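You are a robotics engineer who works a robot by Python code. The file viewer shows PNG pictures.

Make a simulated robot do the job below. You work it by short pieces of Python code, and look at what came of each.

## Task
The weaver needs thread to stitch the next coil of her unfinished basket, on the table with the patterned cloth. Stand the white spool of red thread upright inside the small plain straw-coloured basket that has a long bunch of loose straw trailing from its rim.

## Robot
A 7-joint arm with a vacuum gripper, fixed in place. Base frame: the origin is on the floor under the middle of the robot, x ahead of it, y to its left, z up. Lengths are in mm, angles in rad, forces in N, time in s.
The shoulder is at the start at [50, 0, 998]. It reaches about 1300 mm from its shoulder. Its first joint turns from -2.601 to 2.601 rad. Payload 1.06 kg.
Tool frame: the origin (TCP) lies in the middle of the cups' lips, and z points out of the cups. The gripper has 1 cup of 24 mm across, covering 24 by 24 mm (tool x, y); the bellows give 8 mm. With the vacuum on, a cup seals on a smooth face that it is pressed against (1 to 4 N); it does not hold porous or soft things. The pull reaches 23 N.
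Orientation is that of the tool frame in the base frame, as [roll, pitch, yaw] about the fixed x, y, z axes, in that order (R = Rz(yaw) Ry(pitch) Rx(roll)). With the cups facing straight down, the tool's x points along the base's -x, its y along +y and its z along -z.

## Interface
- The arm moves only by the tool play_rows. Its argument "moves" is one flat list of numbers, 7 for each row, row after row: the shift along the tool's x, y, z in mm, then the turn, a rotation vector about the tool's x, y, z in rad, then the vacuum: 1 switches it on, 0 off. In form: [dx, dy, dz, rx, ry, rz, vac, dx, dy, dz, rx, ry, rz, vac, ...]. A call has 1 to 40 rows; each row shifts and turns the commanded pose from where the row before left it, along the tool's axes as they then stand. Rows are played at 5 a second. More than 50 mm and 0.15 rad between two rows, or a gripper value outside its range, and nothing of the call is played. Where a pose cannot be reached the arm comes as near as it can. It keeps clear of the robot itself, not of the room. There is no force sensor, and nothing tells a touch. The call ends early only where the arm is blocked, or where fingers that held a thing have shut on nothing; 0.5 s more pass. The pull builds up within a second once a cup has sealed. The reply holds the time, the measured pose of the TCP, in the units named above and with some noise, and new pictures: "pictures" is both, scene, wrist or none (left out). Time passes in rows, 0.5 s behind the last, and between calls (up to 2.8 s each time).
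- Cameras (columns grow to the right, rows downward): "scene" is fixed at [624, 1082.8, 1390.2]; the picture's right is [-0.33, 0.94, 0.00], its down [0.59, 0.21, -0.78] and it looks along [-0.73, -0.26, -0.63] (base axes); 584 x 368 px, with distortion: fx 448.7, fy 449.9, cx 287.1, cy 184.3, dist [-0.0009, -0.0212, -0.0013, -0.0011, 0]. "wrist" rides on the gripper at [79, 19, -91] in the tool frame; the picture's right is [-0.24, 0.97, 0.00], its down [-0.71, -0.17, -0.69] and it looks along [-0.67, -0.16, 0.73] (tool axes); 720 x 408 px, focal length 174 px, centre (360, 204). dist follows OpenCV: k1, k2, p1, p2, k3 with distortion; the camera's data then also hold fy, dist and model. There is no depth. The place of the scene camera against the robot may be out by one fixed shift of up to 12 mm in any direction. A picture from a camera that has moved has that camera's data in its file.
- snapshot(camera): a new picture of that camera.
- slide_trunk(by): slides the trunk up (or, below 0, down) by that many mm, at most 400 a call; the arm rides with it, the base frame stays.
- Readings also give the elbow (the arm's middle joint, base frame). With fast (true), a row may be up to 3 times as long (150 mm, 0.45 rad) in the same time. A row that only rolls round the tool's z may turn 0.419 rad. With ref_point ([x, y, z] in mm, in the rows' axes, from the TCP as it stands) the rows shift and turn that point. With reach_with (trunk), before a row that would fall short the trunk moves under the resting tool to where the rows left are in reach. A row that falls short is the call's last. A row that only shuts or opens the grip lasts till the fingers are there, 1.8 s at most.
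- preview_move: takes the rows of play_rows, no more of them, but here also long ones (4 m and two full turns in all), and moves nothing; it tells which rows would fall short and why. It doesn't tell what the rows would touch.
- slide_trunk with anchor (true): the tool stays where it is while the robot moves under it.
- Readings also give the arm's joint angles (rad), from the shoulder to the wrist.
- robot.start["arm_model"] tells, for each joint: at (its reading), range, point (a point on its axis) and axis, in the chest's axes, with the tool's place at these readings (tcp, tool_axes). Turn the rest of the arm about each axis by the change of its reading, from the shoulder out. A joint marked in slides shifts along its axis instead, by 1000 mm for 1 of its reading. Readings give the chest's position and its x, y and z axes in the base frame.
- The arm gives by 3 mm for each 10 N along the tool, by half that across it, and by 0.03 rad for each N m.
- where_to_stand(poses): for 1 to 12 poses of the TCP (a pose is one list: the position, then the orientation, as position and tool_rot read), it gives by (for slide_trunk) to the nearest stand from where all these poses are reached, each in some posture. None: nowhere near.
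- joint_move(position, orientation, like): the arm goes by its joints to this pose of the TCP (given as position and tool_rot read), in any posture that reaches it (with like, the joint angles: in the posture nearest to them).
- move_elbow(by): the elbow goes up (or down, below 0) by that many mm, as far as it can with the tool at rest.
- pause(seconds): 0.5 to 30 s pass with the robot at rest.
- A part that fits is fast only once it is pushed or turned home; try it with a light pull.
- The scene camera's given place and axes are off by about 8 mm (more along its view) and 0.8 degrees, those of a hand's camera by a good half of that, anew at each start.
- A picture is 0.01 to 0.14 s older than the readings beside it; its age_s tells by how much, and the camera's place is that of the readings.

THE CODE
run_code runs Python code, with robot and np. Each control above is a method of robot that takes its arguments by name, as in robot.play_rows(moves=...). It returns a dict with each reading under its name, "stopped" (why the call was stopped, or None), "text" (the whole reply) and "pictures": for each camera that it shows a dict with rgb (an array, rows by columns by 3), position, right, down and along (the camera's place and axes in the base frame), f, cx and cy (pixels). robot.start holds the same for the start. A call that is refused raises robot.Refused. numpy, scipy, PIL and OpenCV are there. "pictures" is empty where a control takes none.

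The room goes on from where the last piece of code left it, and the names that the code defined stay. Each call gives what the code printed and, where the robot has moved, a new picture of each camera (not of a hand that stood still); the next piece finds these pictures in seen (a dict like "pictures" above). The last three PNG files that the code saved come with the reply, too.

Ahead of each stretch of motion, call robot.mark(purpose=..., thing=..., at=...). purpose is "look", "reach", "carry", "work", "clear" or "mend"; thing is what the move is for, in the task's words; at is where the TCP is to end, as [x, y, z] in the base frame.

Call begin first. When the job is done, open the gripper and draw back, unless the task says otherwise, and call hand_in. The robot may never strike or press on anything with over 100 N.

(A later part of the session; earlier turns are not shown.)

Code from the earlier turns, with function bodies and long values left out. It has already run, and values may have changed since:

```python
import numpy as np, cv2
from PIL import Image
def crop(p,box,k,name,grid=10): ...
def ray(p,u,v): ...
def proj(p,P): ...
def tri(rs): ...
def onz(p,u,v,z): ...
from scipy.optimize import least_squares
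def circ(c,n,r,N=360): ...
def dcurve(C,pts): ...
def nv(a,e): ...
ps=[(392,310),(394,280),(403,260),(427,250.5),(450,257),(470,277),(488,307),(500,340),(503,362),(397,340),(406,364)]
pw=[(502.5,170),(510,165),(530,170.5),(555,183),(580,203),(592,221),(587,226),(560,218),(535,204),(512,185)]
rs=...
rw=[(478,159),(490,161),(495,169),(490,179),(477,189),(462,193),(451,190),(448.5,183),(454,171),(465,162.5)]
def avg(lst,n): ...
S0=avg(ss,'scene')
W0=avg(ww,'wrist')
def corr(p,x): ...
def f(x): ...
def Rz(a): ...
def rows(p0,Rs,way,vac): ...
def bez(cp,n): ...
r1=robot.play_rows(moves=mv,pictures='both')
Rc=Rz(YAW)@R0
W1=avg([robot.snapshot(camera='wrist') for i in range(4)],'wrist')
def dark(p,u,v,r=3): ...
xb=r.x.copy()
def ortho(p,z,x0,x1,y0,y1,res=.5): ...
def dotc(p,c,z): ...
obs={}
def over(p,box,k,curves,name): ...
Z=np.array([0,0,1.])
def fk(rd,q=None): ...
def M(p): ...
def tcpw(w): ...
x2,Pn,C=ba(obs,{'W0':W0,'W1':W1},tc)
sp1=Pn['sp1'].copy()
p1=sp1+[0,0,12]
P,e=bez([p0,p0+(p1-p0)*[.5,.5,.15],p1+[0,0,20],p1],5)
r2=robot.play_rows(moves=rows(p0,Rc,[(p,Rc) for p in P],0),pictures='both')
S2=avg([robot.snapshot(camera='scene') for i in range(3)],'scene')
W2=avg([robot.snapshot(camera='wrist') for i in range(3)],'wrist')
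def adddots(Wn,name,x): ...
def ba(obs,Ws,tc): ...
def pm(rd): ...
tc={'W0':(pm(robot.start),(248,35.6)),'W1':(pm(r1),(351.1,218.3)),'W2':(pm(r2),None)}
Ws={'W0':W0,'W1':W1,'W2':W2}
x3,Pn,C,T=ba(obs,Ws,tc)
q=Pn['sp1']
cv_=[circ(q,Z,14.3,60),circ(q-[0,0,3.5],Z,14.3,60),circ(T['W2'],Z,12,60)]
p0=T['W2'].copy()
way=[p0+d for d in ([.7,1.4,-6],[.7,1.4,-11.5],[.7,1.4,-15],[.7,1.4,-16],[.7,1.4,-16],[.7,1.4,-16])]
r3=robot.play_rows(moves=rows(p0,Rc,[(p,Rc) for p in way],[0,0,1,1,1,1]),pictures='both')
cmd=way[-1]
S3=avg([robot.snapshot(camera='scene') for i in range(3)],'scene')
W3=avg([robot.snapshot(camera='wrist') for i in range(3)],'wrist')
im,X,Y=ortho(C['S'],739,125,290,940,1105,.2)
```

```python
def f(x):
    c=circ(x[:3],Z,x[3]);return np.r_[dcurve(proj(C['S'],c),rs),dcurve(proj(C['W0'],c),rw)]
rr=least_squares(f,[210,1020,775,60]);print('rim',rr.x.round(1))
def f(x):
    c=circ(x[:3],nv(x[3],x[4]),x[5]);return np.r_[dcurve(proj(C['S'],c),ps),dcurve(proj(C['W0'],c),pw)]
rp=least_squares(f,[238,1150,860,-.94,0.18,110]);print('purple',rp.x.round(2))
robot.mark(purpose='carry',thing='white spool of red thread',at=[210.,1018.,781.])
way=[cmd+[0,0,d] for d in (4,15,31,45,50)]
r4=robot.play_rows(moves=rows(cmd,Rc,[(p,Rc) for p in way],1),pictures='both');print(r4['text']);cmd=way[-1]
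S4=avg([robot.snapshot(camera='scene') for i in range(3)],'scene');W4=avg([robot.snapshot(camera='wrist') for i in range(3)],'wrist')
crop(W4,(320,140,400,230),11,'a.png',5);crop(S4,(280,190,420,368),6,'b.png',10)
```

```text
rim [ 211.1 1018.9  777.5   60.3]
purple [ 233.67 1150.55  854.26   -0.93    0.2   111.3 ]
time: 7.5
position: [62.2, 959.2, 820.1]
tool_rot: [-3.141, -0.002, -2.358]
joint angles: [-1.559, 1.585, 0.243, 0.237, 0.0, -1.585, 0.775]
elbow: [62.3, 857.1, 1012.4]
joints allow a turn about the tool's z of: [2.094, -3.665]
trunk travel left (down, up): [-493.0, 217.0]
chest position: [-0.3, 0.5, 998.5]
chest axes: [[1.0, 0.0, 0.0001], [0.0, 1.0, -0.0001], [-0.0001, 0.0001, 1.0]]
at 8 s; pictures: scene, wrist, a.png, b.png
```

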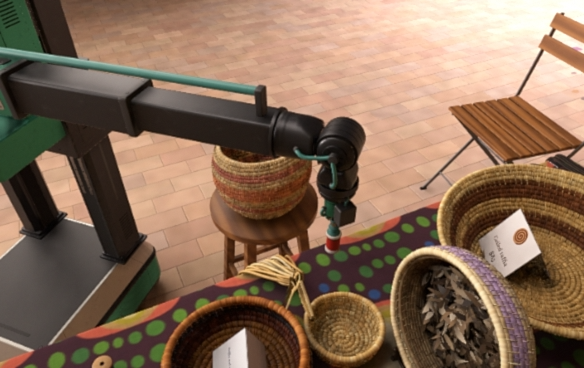

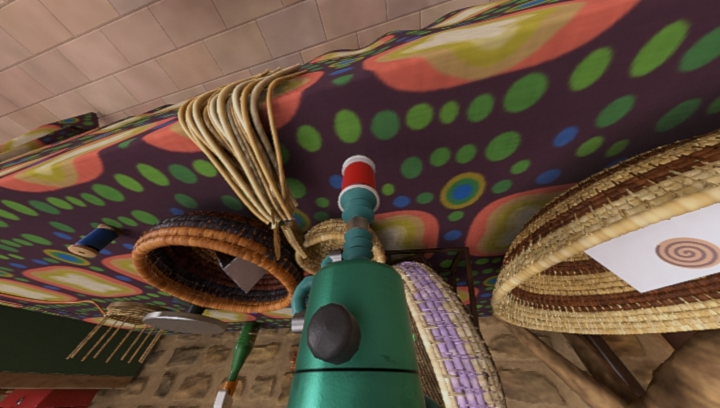

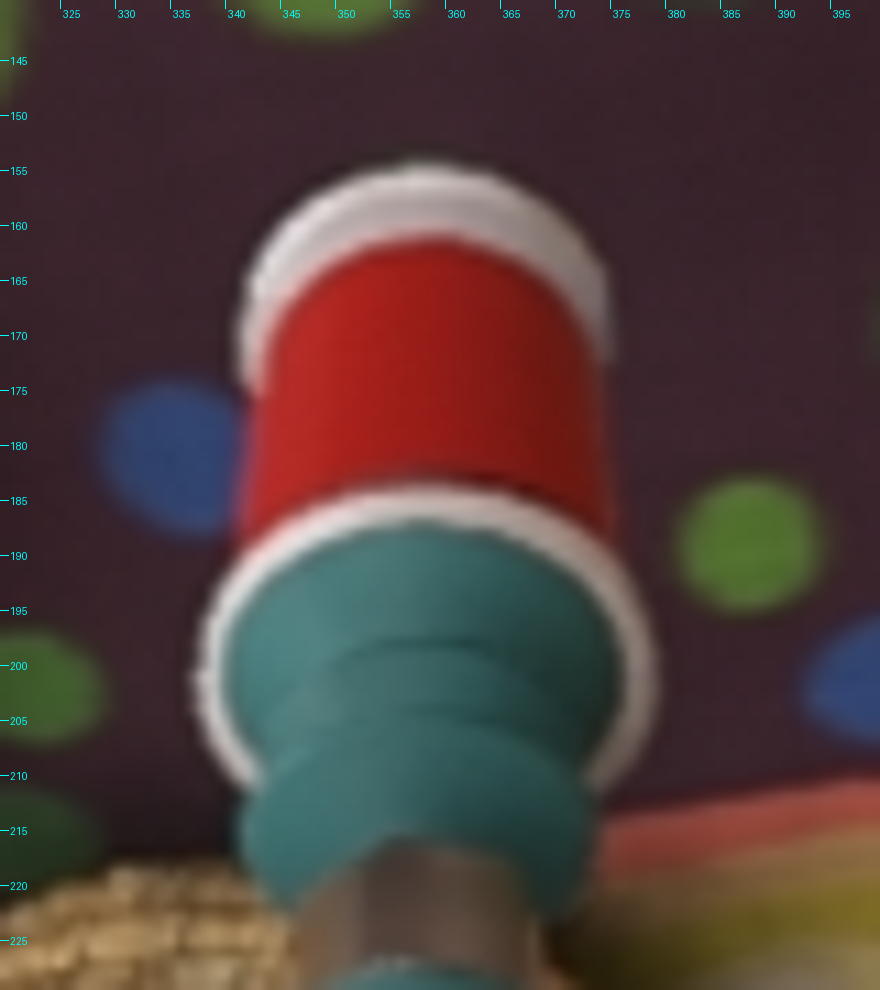

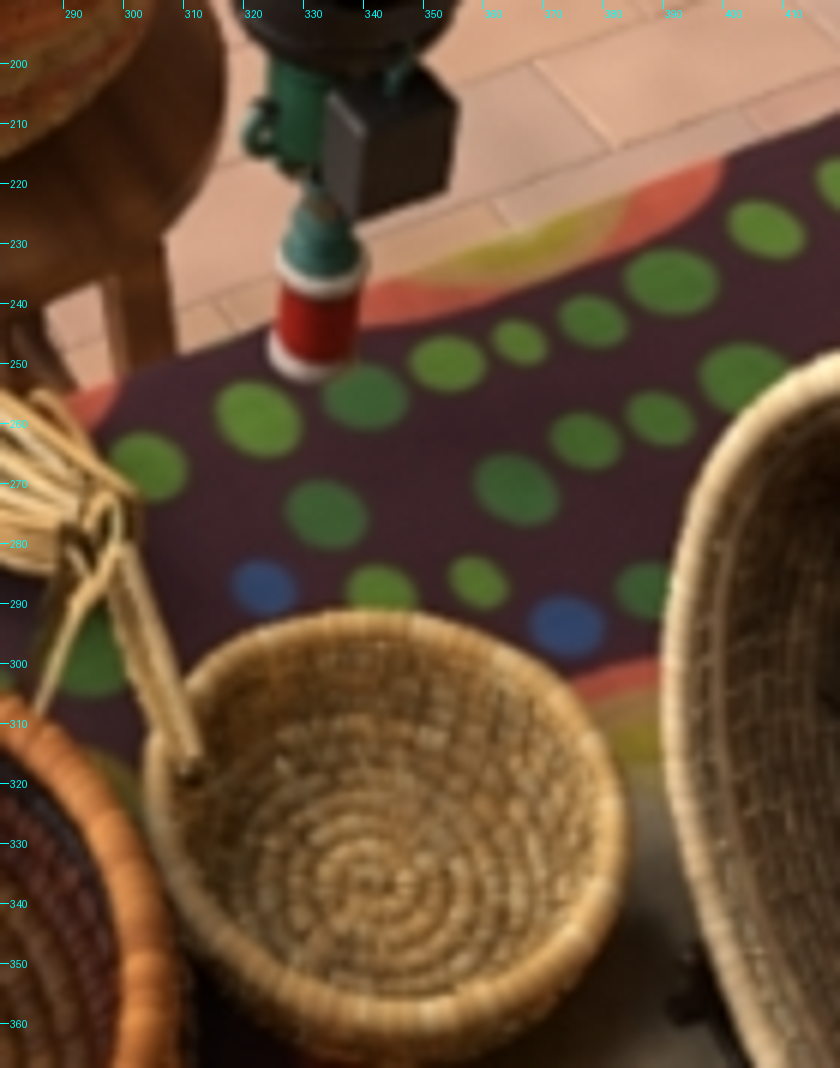

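```python
print('straw',tri([ray(C['S'],297,278),ray(corr(W4,x3[6:12]),286,225)]),'orange rim',tri([ray(C['S'],236,360),ray(C['W0'],425,212)]))
p0=np.array([62.5,959.3,820.]);p1=np.array([211,1018.3,822.])
P,e=bez([p0,p0+[20,12,42],p1+[-15,-4,45],p1],9)
print(P.round(0))
mv=rows(p0,Rc,[(p,Rc) for p in P],1)
pv=robot.preview_move(moves=mv);print(pv['text'])
assert 'every row' in pv['text']
r5=robot.play_rows(moves=mv,pictures='both');print(r5['text']);cmd=p1
S5=avg([robot.snapshot(camera='scene') for i in range(4)],'scene');W5=avg([robot.snapshot(camera='wrist') for i in range(4)],'wrist')
crop(W5,(270,110,450,260),6,'a.png',10);crop(S5,(290,260,400,368),9,'b.png',10)
```

```text
straw (array([158.84190065, 924.09076605, 789.52548951]), [np.float64(1.404150525435728), np.float64(1.4041505254354116)]) orange rim (array([326.20909192, 888.24463422, 782.73362207]), [np.float64(4.258755626378606), np.float64(4.258755626378458)])
[[  66.  961.  825.]
 [  77.  966.  836.]
 [  97.  975.  846.]
 [ 123.  985.  852.]
 [ 151.  996.  853.]
 [ 177. 1006.  849.]
 [ 198. 1014.  839.]
 [ 208. 1018.  828.]
 [ 211. 1018.  822.]]
every row is in reach
time: 9.7
position: [212.5, 1018.8, 820.8]
tool_rot: [-3.141, 0.002, -2.361]
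joint angles: [-1.414, 1.587, 0.278, 0.272, 0.0, -1.587, 0.63]
elbow: [194.8, 919.9, 1012.4]
joints allow a turn about the tool's z of: [2.269, -3.491]
trunk travel left (down, up): [-493.0, 217.0]
chest position: [-0.3, 0.5, 998.5]
chest axes: [[1.0, 0.0, 0.0001], [0.0, 1.0, -0.0001], [-0.0001, 0.0001, 1.0]]
at 10 s; pictures: scene, wrist, a.png, b.png
```

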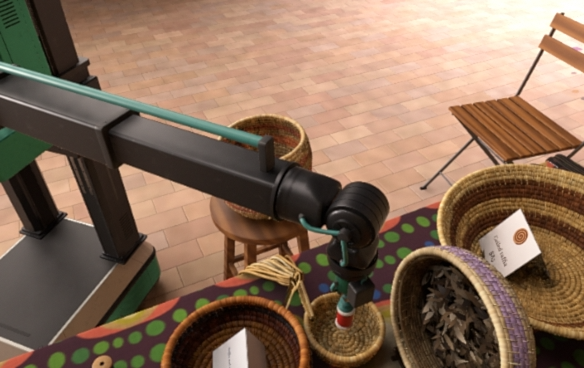

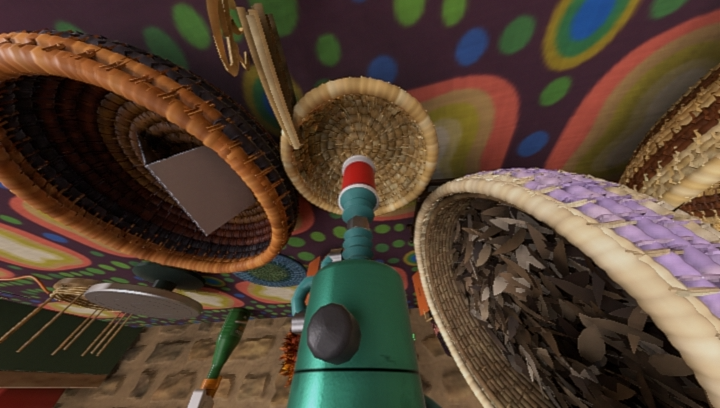

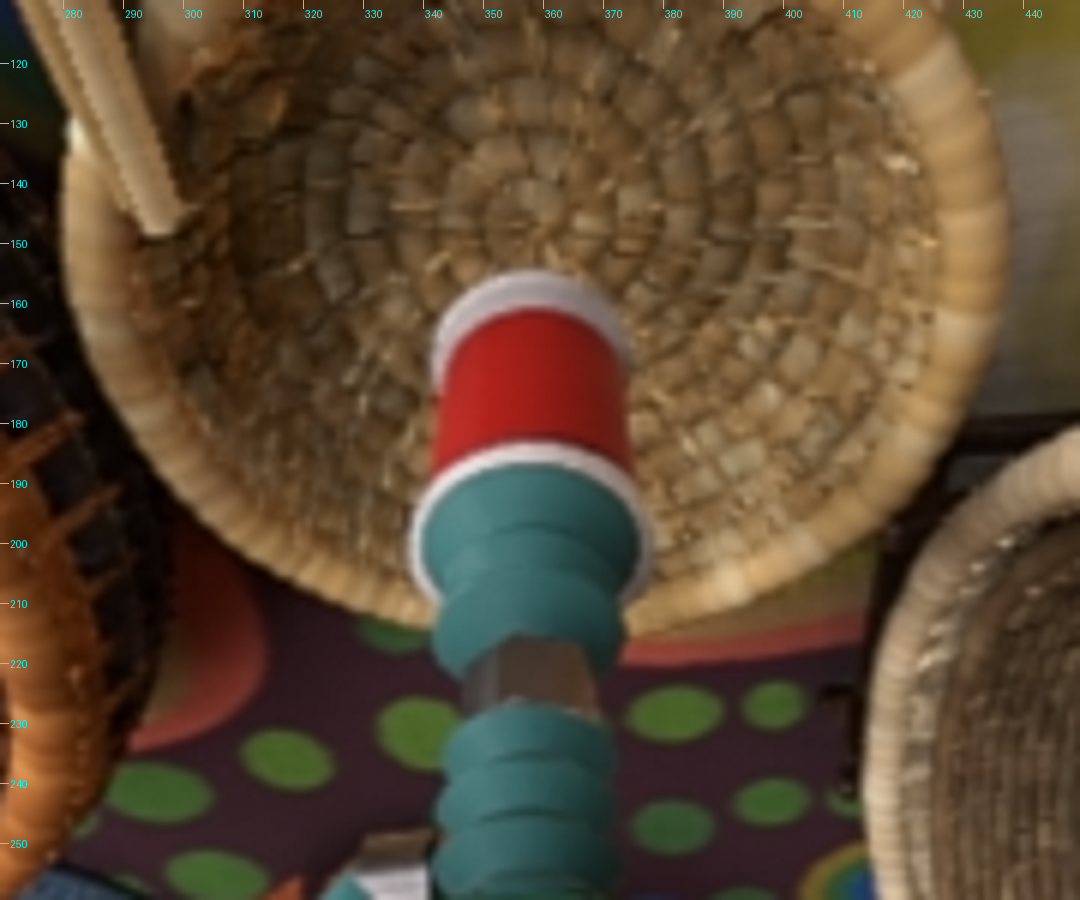

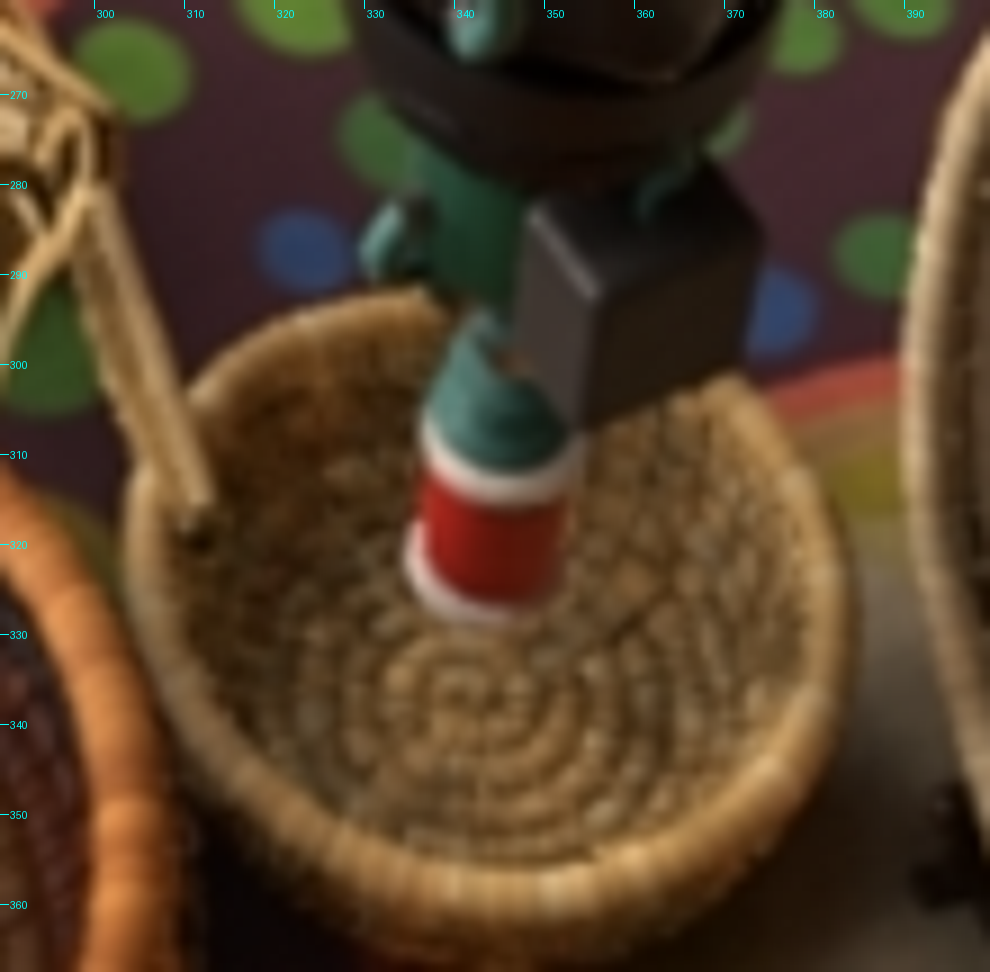

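```python
adddots(W5,'W5',x3);adddots(W4,'W4',x3);adddots(W3,'W3',x3)
Ws.update(W3=W3,W4=W4,W5=W5);tc.update(W3=(pm(r3),None),W4=(pm(r4),None),W5=(pm(r5),None))
x4,Pn,C,T=ba(obs,Ws,tc);print(T)
print(tri([ray(C['S'],341.5,337),ray(C['W5'],359,146)]))
def hp(im):
    g=im.astype(np.float32).mean(2);return cv2.GaussianBlur(g,(0,0),2)-cv2.GaussianBlur(g,(0,0),8)
for z in np.arange(732,746,1.):
    a,X,Y=ortho(C['S'],z,175,247,982,1054);b,_,_=ortho(C['W5'],z,175,247,982,1054)
    uv=proj(C['W5'],np.stack([X,Y,np.full_like(X,z)],-1))
    mk=(np.hypot(X-211,Y-1018)<28)&~((uv[...,1]>150)&(abs(uv[...,0]-358)<22))
    A=hp(a);B=hp(b)
    best=max((np.corrcoef(np.roll(A,k,0)[mk],B[mk])[0,1],k) for k in range(-5,6))
    print(z,np.round(best,2))
ims=[ortho(c,738,165,257,972,1064,.2)[0] for c in (C['S'],corr(S5,x4[:6]),C['W5'])]
for im in ims: cv2.drawMarker(im,(230,230),(0,255,255),cv2.MARKER_CROSS,14)
Image.fromarray(np.hstack(ims)).save('a.png')
```

```text
d5 d0 d1 d4 d5 d7 d8 d9 d10 d11 d12 d13 d14 d1 d4 d5 d7 d8 d9 d10 d11 d12 d13 cost 14.580617058638953 228 max 1.5895016673769855
[ -9.066  -5.987  -9.398  -0.003  -0.003   0.008   0.243  -0.546   3.314
  -0.004   0.002  -0.005 730.925]
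sp0 [ 17.7 982.1 773.6] [0.7 0.6 0.9]
sp1 [ 63.7 960.2 773.7] [0.7 0.6 0.8]
{'W0': array([ -68.00264217,  755.48305079, 1108.62162317]), 'W1': array([ 17.4022831 , 981.7844606 , 820.52320706]), 'W2': array([ 62.75622585, 958.28927668, 785.78139696]), 'W3': array([ 62.17549521, 959.44279652, 770.90347292]), 'W4': array([ 62.27828942, 958.9407268 , 819.59537316]), 'W5': array([ 211.61946782, 1017.76099697,  821.297917  ])}
(array([ 212.10612178, 1018.246933  ,  738.18355761]), [np.float64(0.19691277523331946), np.float64(0.19691277523320247)])
732.0 [ 0.11 -4.  ]
733.0 [ 0.04 -5.  ]
734.0 [-0.08 -4.  ]
735.0 [-0.08  1.  ]
736.0 [0.1 1. ]
737.0 [0.36 1.  ]
738.0 [0.59 0.  ]
739.0 [0.72 0.  ]
740.0 [ 0.68 -1.  ]
741.0 [ 0.49 -2.  ]
742.0 [ 0.24 -3.  ]
743.0 [ 0.01 -3.  ]
744.0 [-0.02  5.  ]
745.0 [0.13 5.  ]
at 10 s; pictures: a.png
```

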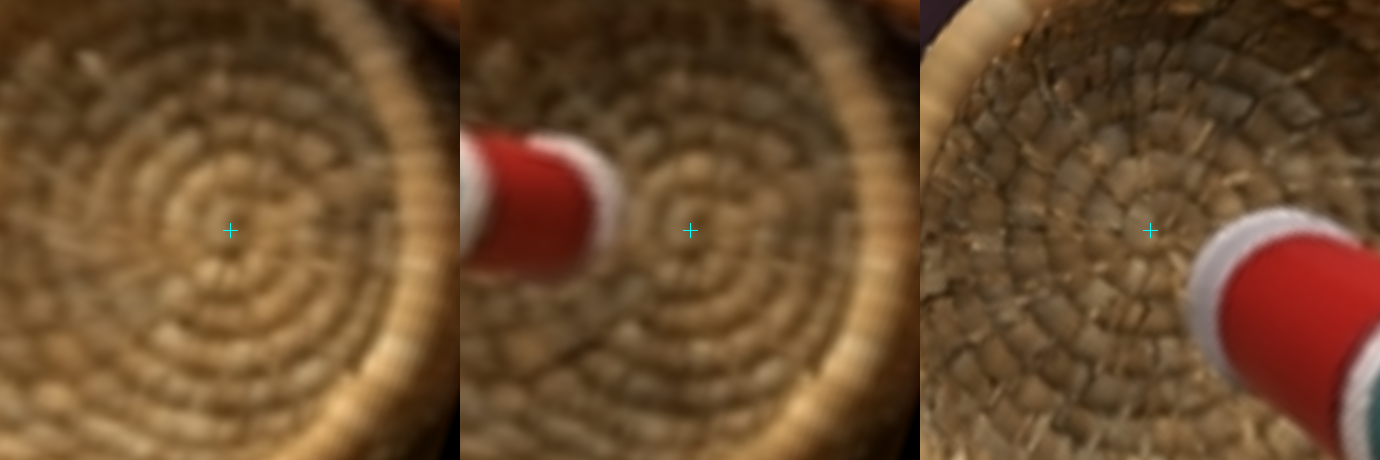

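```python
p0=T['W5'].copy()
robot.mark(purpose='carry',thing='white spool of red thread',at=[212.,1018.,778.])
way=[p0+[0,0,-d] for d in (6,17,28,36,40.5,43.3)]
r6=robot.play_rows(moves=rows(p0,Rc,[(p,Rc) for p in way],1),pictures='both');print(r6['text']);cmd=way[-1]
S6=avg([robot.snapshot(camera='scene') for i in range(4)],'scene');W6=avg([robot.snapshot(camera='wrist') for i in range(4)],'wrist')
print(tcpw(W6),fk(r6)[0],cmd)
def edge(w):
    a=w['rgb'][150:195,354:363].astype(float).mean(1);red=(a[:,0]-a[:,1])/(a[:,0]+a[:,1])
    g=a[:,1];out=[]
    for lo,hi in((8,16),(29,37)):
        d=np.abs(np.diff(g[lo:hi+1]));out.append(150+lo+.5+(d**2*np.arange(len(d))).sum()/(d**2).sum())
    return np.round(out,2)
for w in (W3,W4,W5,W6):print(edge(w))
crop(W6,(320,140,400,230),11,'a.png',5);crop(S6,(290,260,400,368),9,'b.png',10)
```

```text
time: 11.3
position: [210.0, 1016.9, 781.2]
tool_rot: [-3.141, 0.004, -2.361]
joint angles: [-1.414, 1.546, 0.278, 0.272, 0.0, -1.545, 0.632]
elbow: [196.2, 922.0, 975.8]
joints allow a turn about the tool's z of: [2.269, -3.491]
trunk travel left (down, up): [-493.0, 217.0]
chest position: [-0.3, 0.2, 998.6]
chest axes: [[1.0, -0.0001, 0.0001], [0.0001, 1.0, 0.0003], [-0.0001, -0.0003, 1.0]]
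[ 211.87367826 1018.72030909  779.30505385] [ 210.72889332 1017.39309153  780.60745452] [ 211.61946782 1017.76099697  777.997917  ]
[161.65 184.25]
[161.27 184.36]
[160.97 184.38]
[160.95 184.14]
at 11 s; pictures: scene, wrist, a.png, b.png
```

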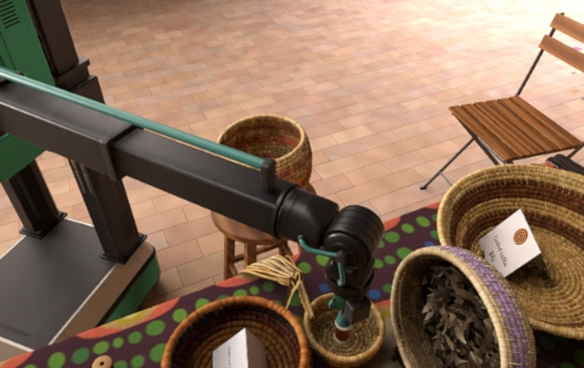

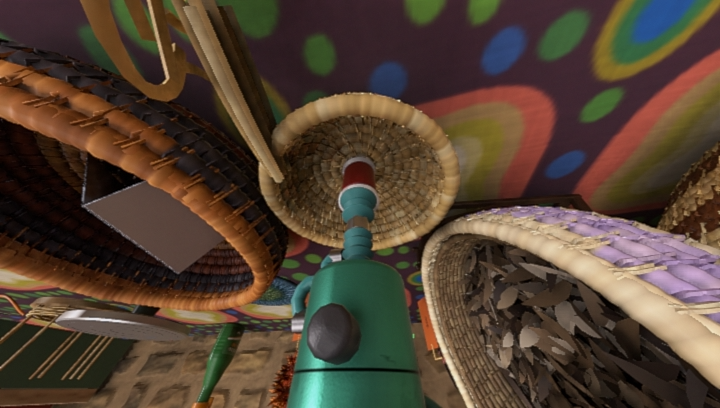

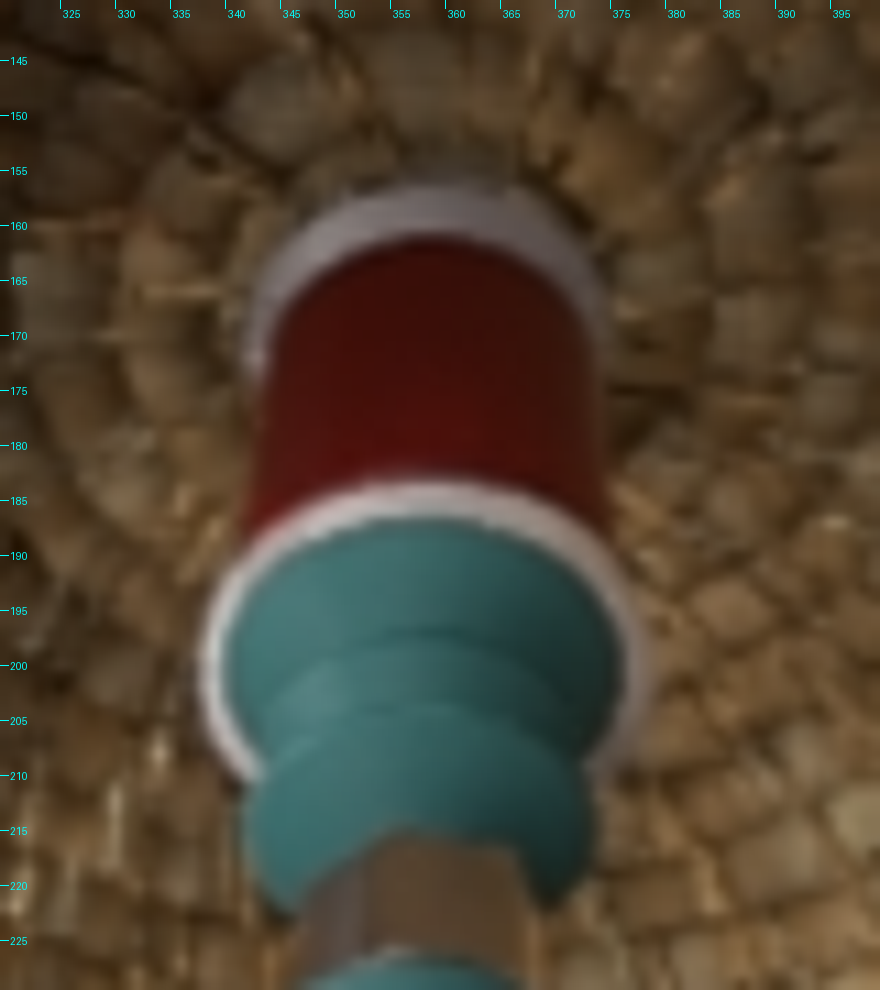

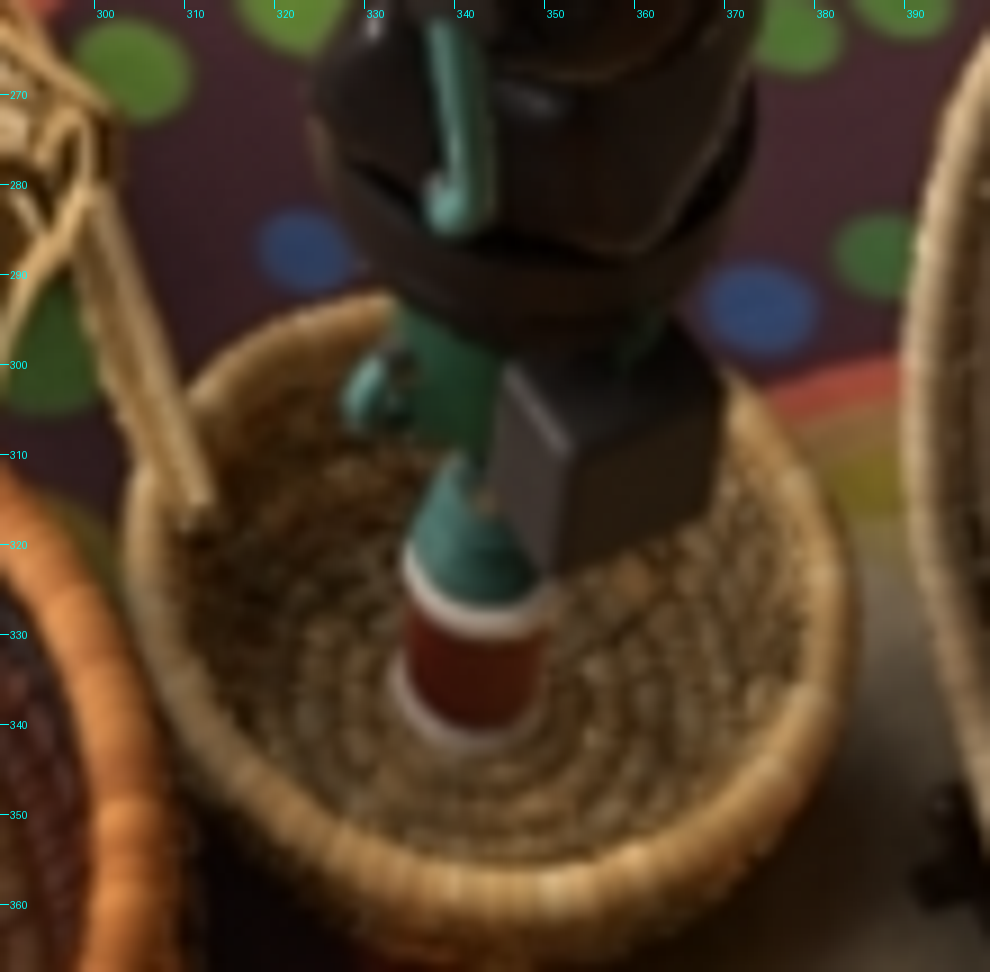

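```python
robot.mark(purpose='clear',thing='white spool of red thread',at=[207.,993.,928.])
ds=[(0,0,0),(0,0,0),(0,0,0),(0,0,1),(0,0,4),(0,0,11),(0,0,26),(0,-1,52),(-1,-6,85),(-3,-14,117),(-4.5,-22,141),(-5,-25,150)]
way=[cmd+np.array(d) for d in ds]
r7=robot.play_rows(moves=rows(cmd,Rc,[(p,Rc) for p in way],0),pictures='both');print(r7['text']);cmd=way[-1]
S7=avg([robot.snapshot(camera='scene') for i in range(4)],'scene');W7=avg([robot.snapshot(camera='wrist') for i in range(4)],'wrist')
crop(W7,(320,80,440,180),9,'a.png',10);crop(S7,(290,260,400,368),9,'b.png',10)
Image.fromarray(np.vstack([S0['rgb'][150:],S7['rgb'][150:]])).resize((1168,872),Image.BICUBIC).save('c.png')
```

```text
time: 14.5
position: [204.5, 992.6, 928.6]
tool_rot: [3.141, 0.004, -2.361]
joint angles: [-1.415, 1.693, 0.269, 0.264, 0.0, -1.691, 0.634]
elbow: [187.9, 893.5, 1111.1]
joints allow a turn about the tool's z of: [2.269, -3.491]
trunk travel left (down, up): [-493.0, 217.0]
chest position: [-0.3, 0.5, 998.5]
chest axes: [[1.0, 0.0, 0.0001], [0.0, 1.0, -0.0001], [-0.0001, 0.0001, 1.0]]
at 15 s; pictures: scene, wrist, a.png, b.png, c.png
```

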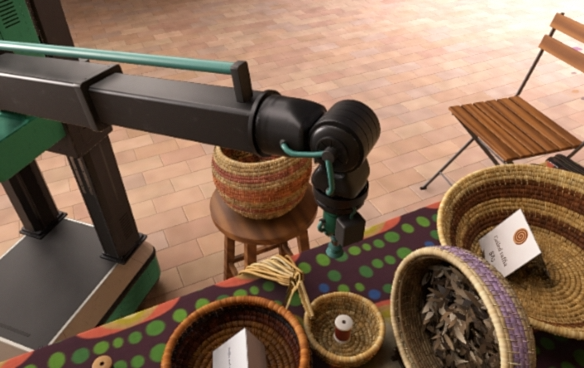

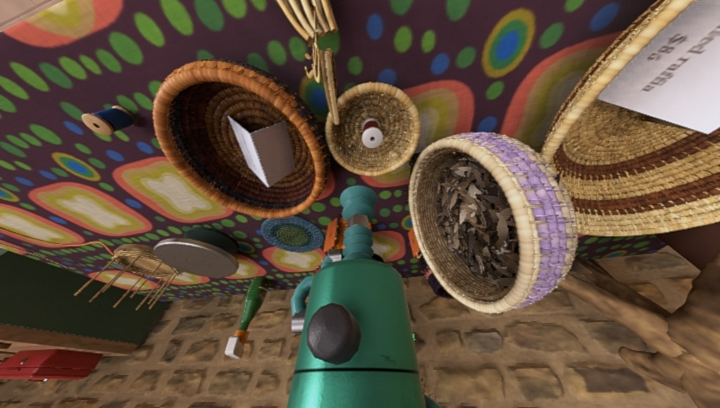

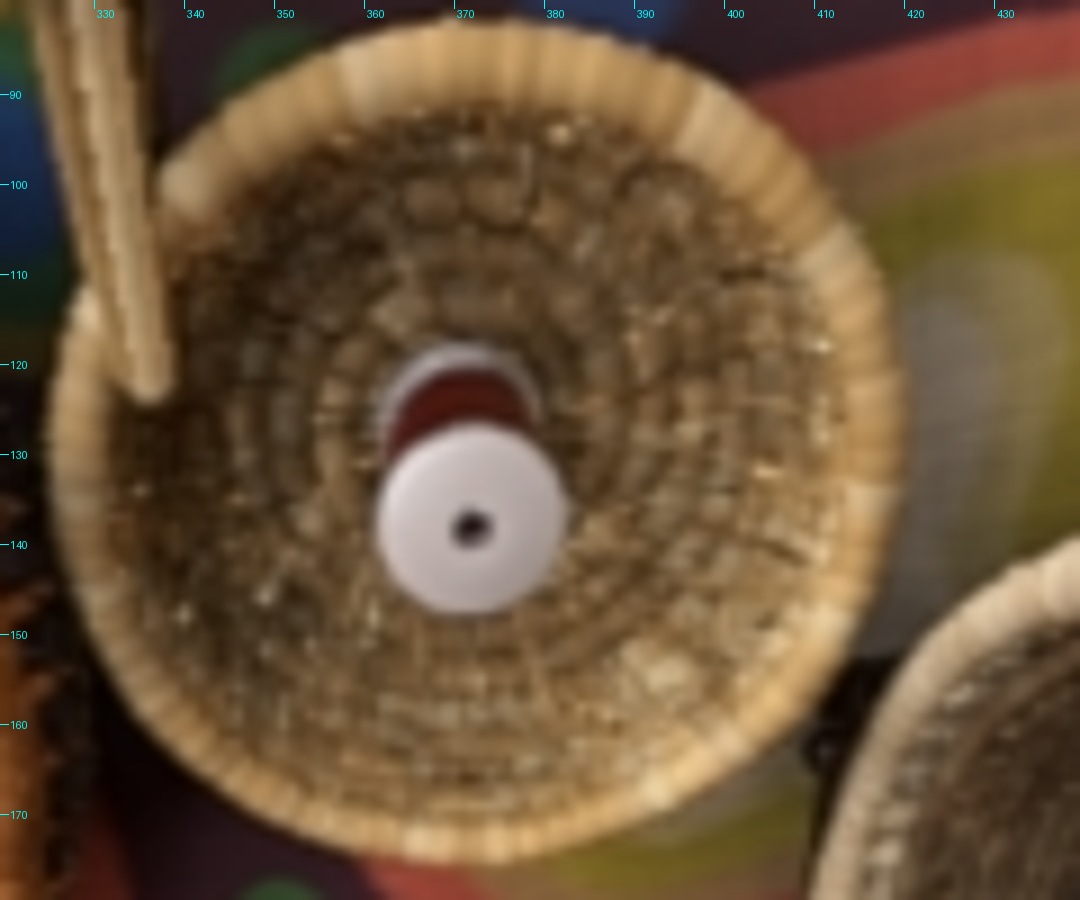

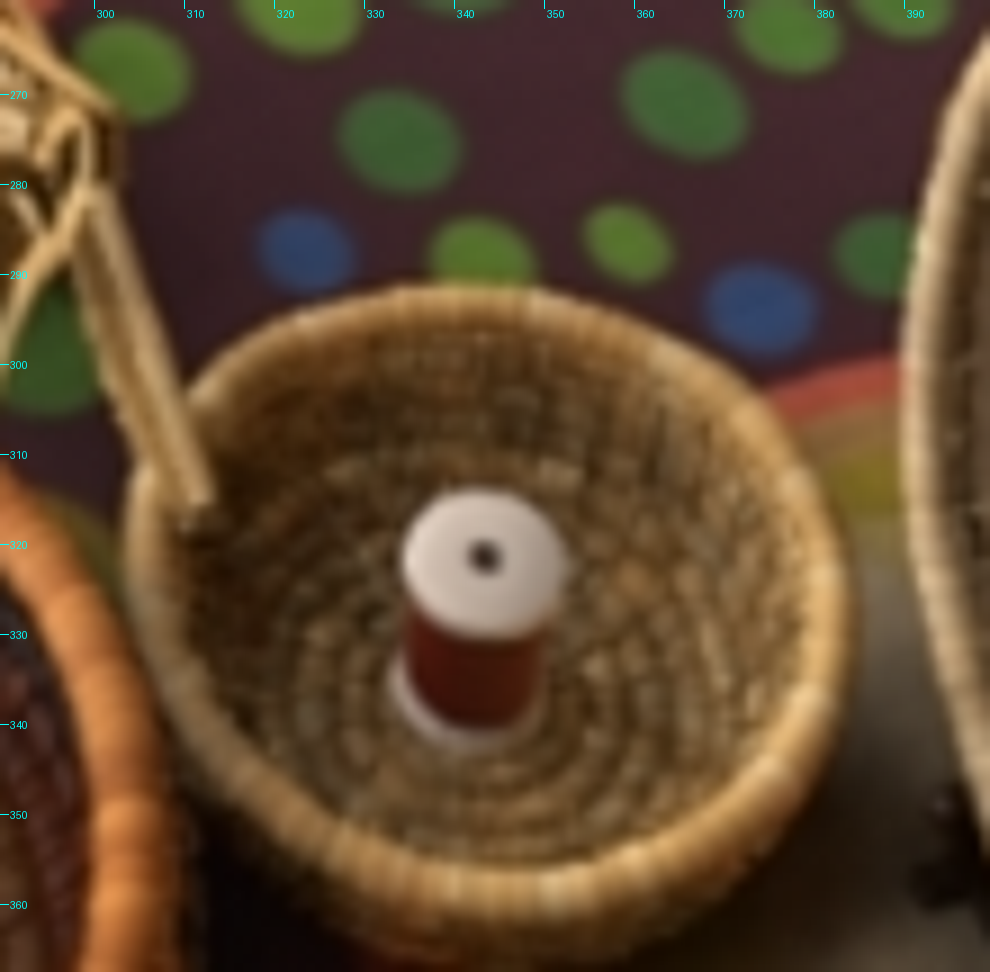

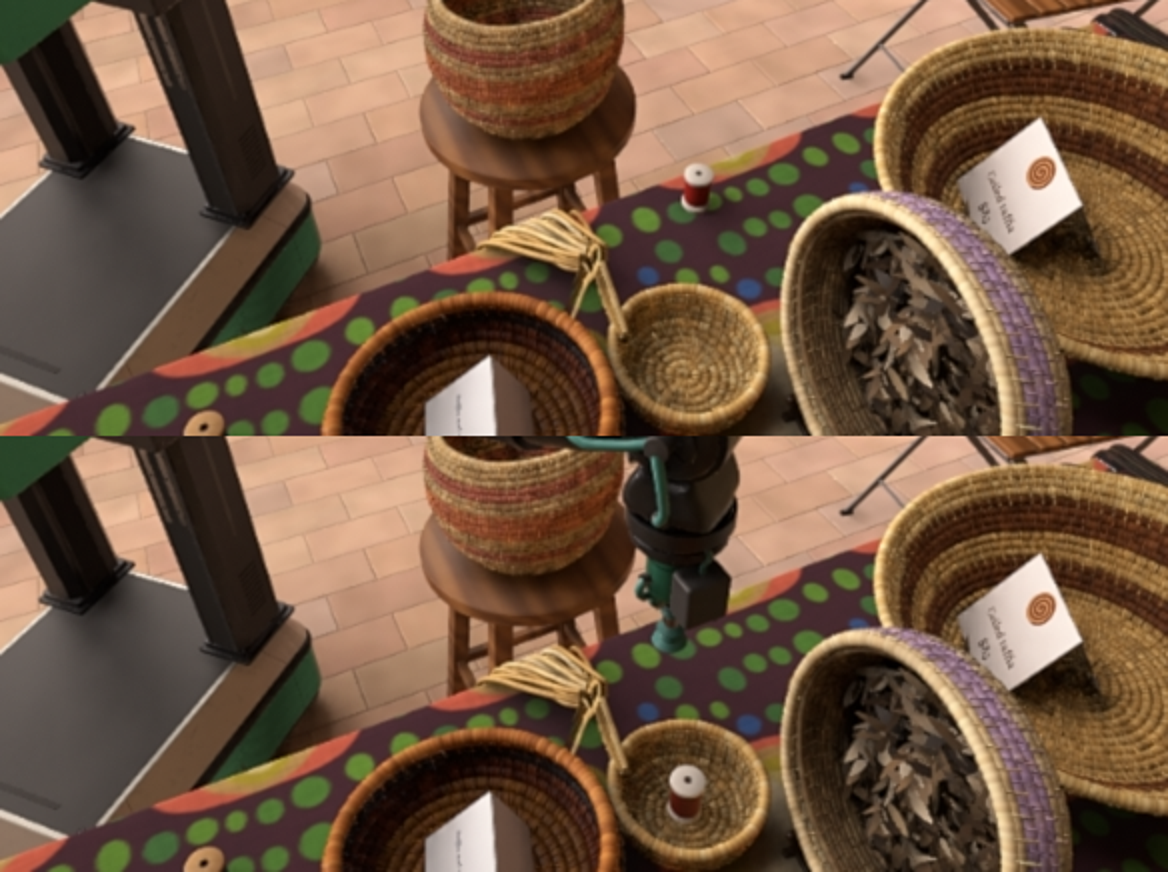

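Request:
hand_in()

```text
Handed in.
```

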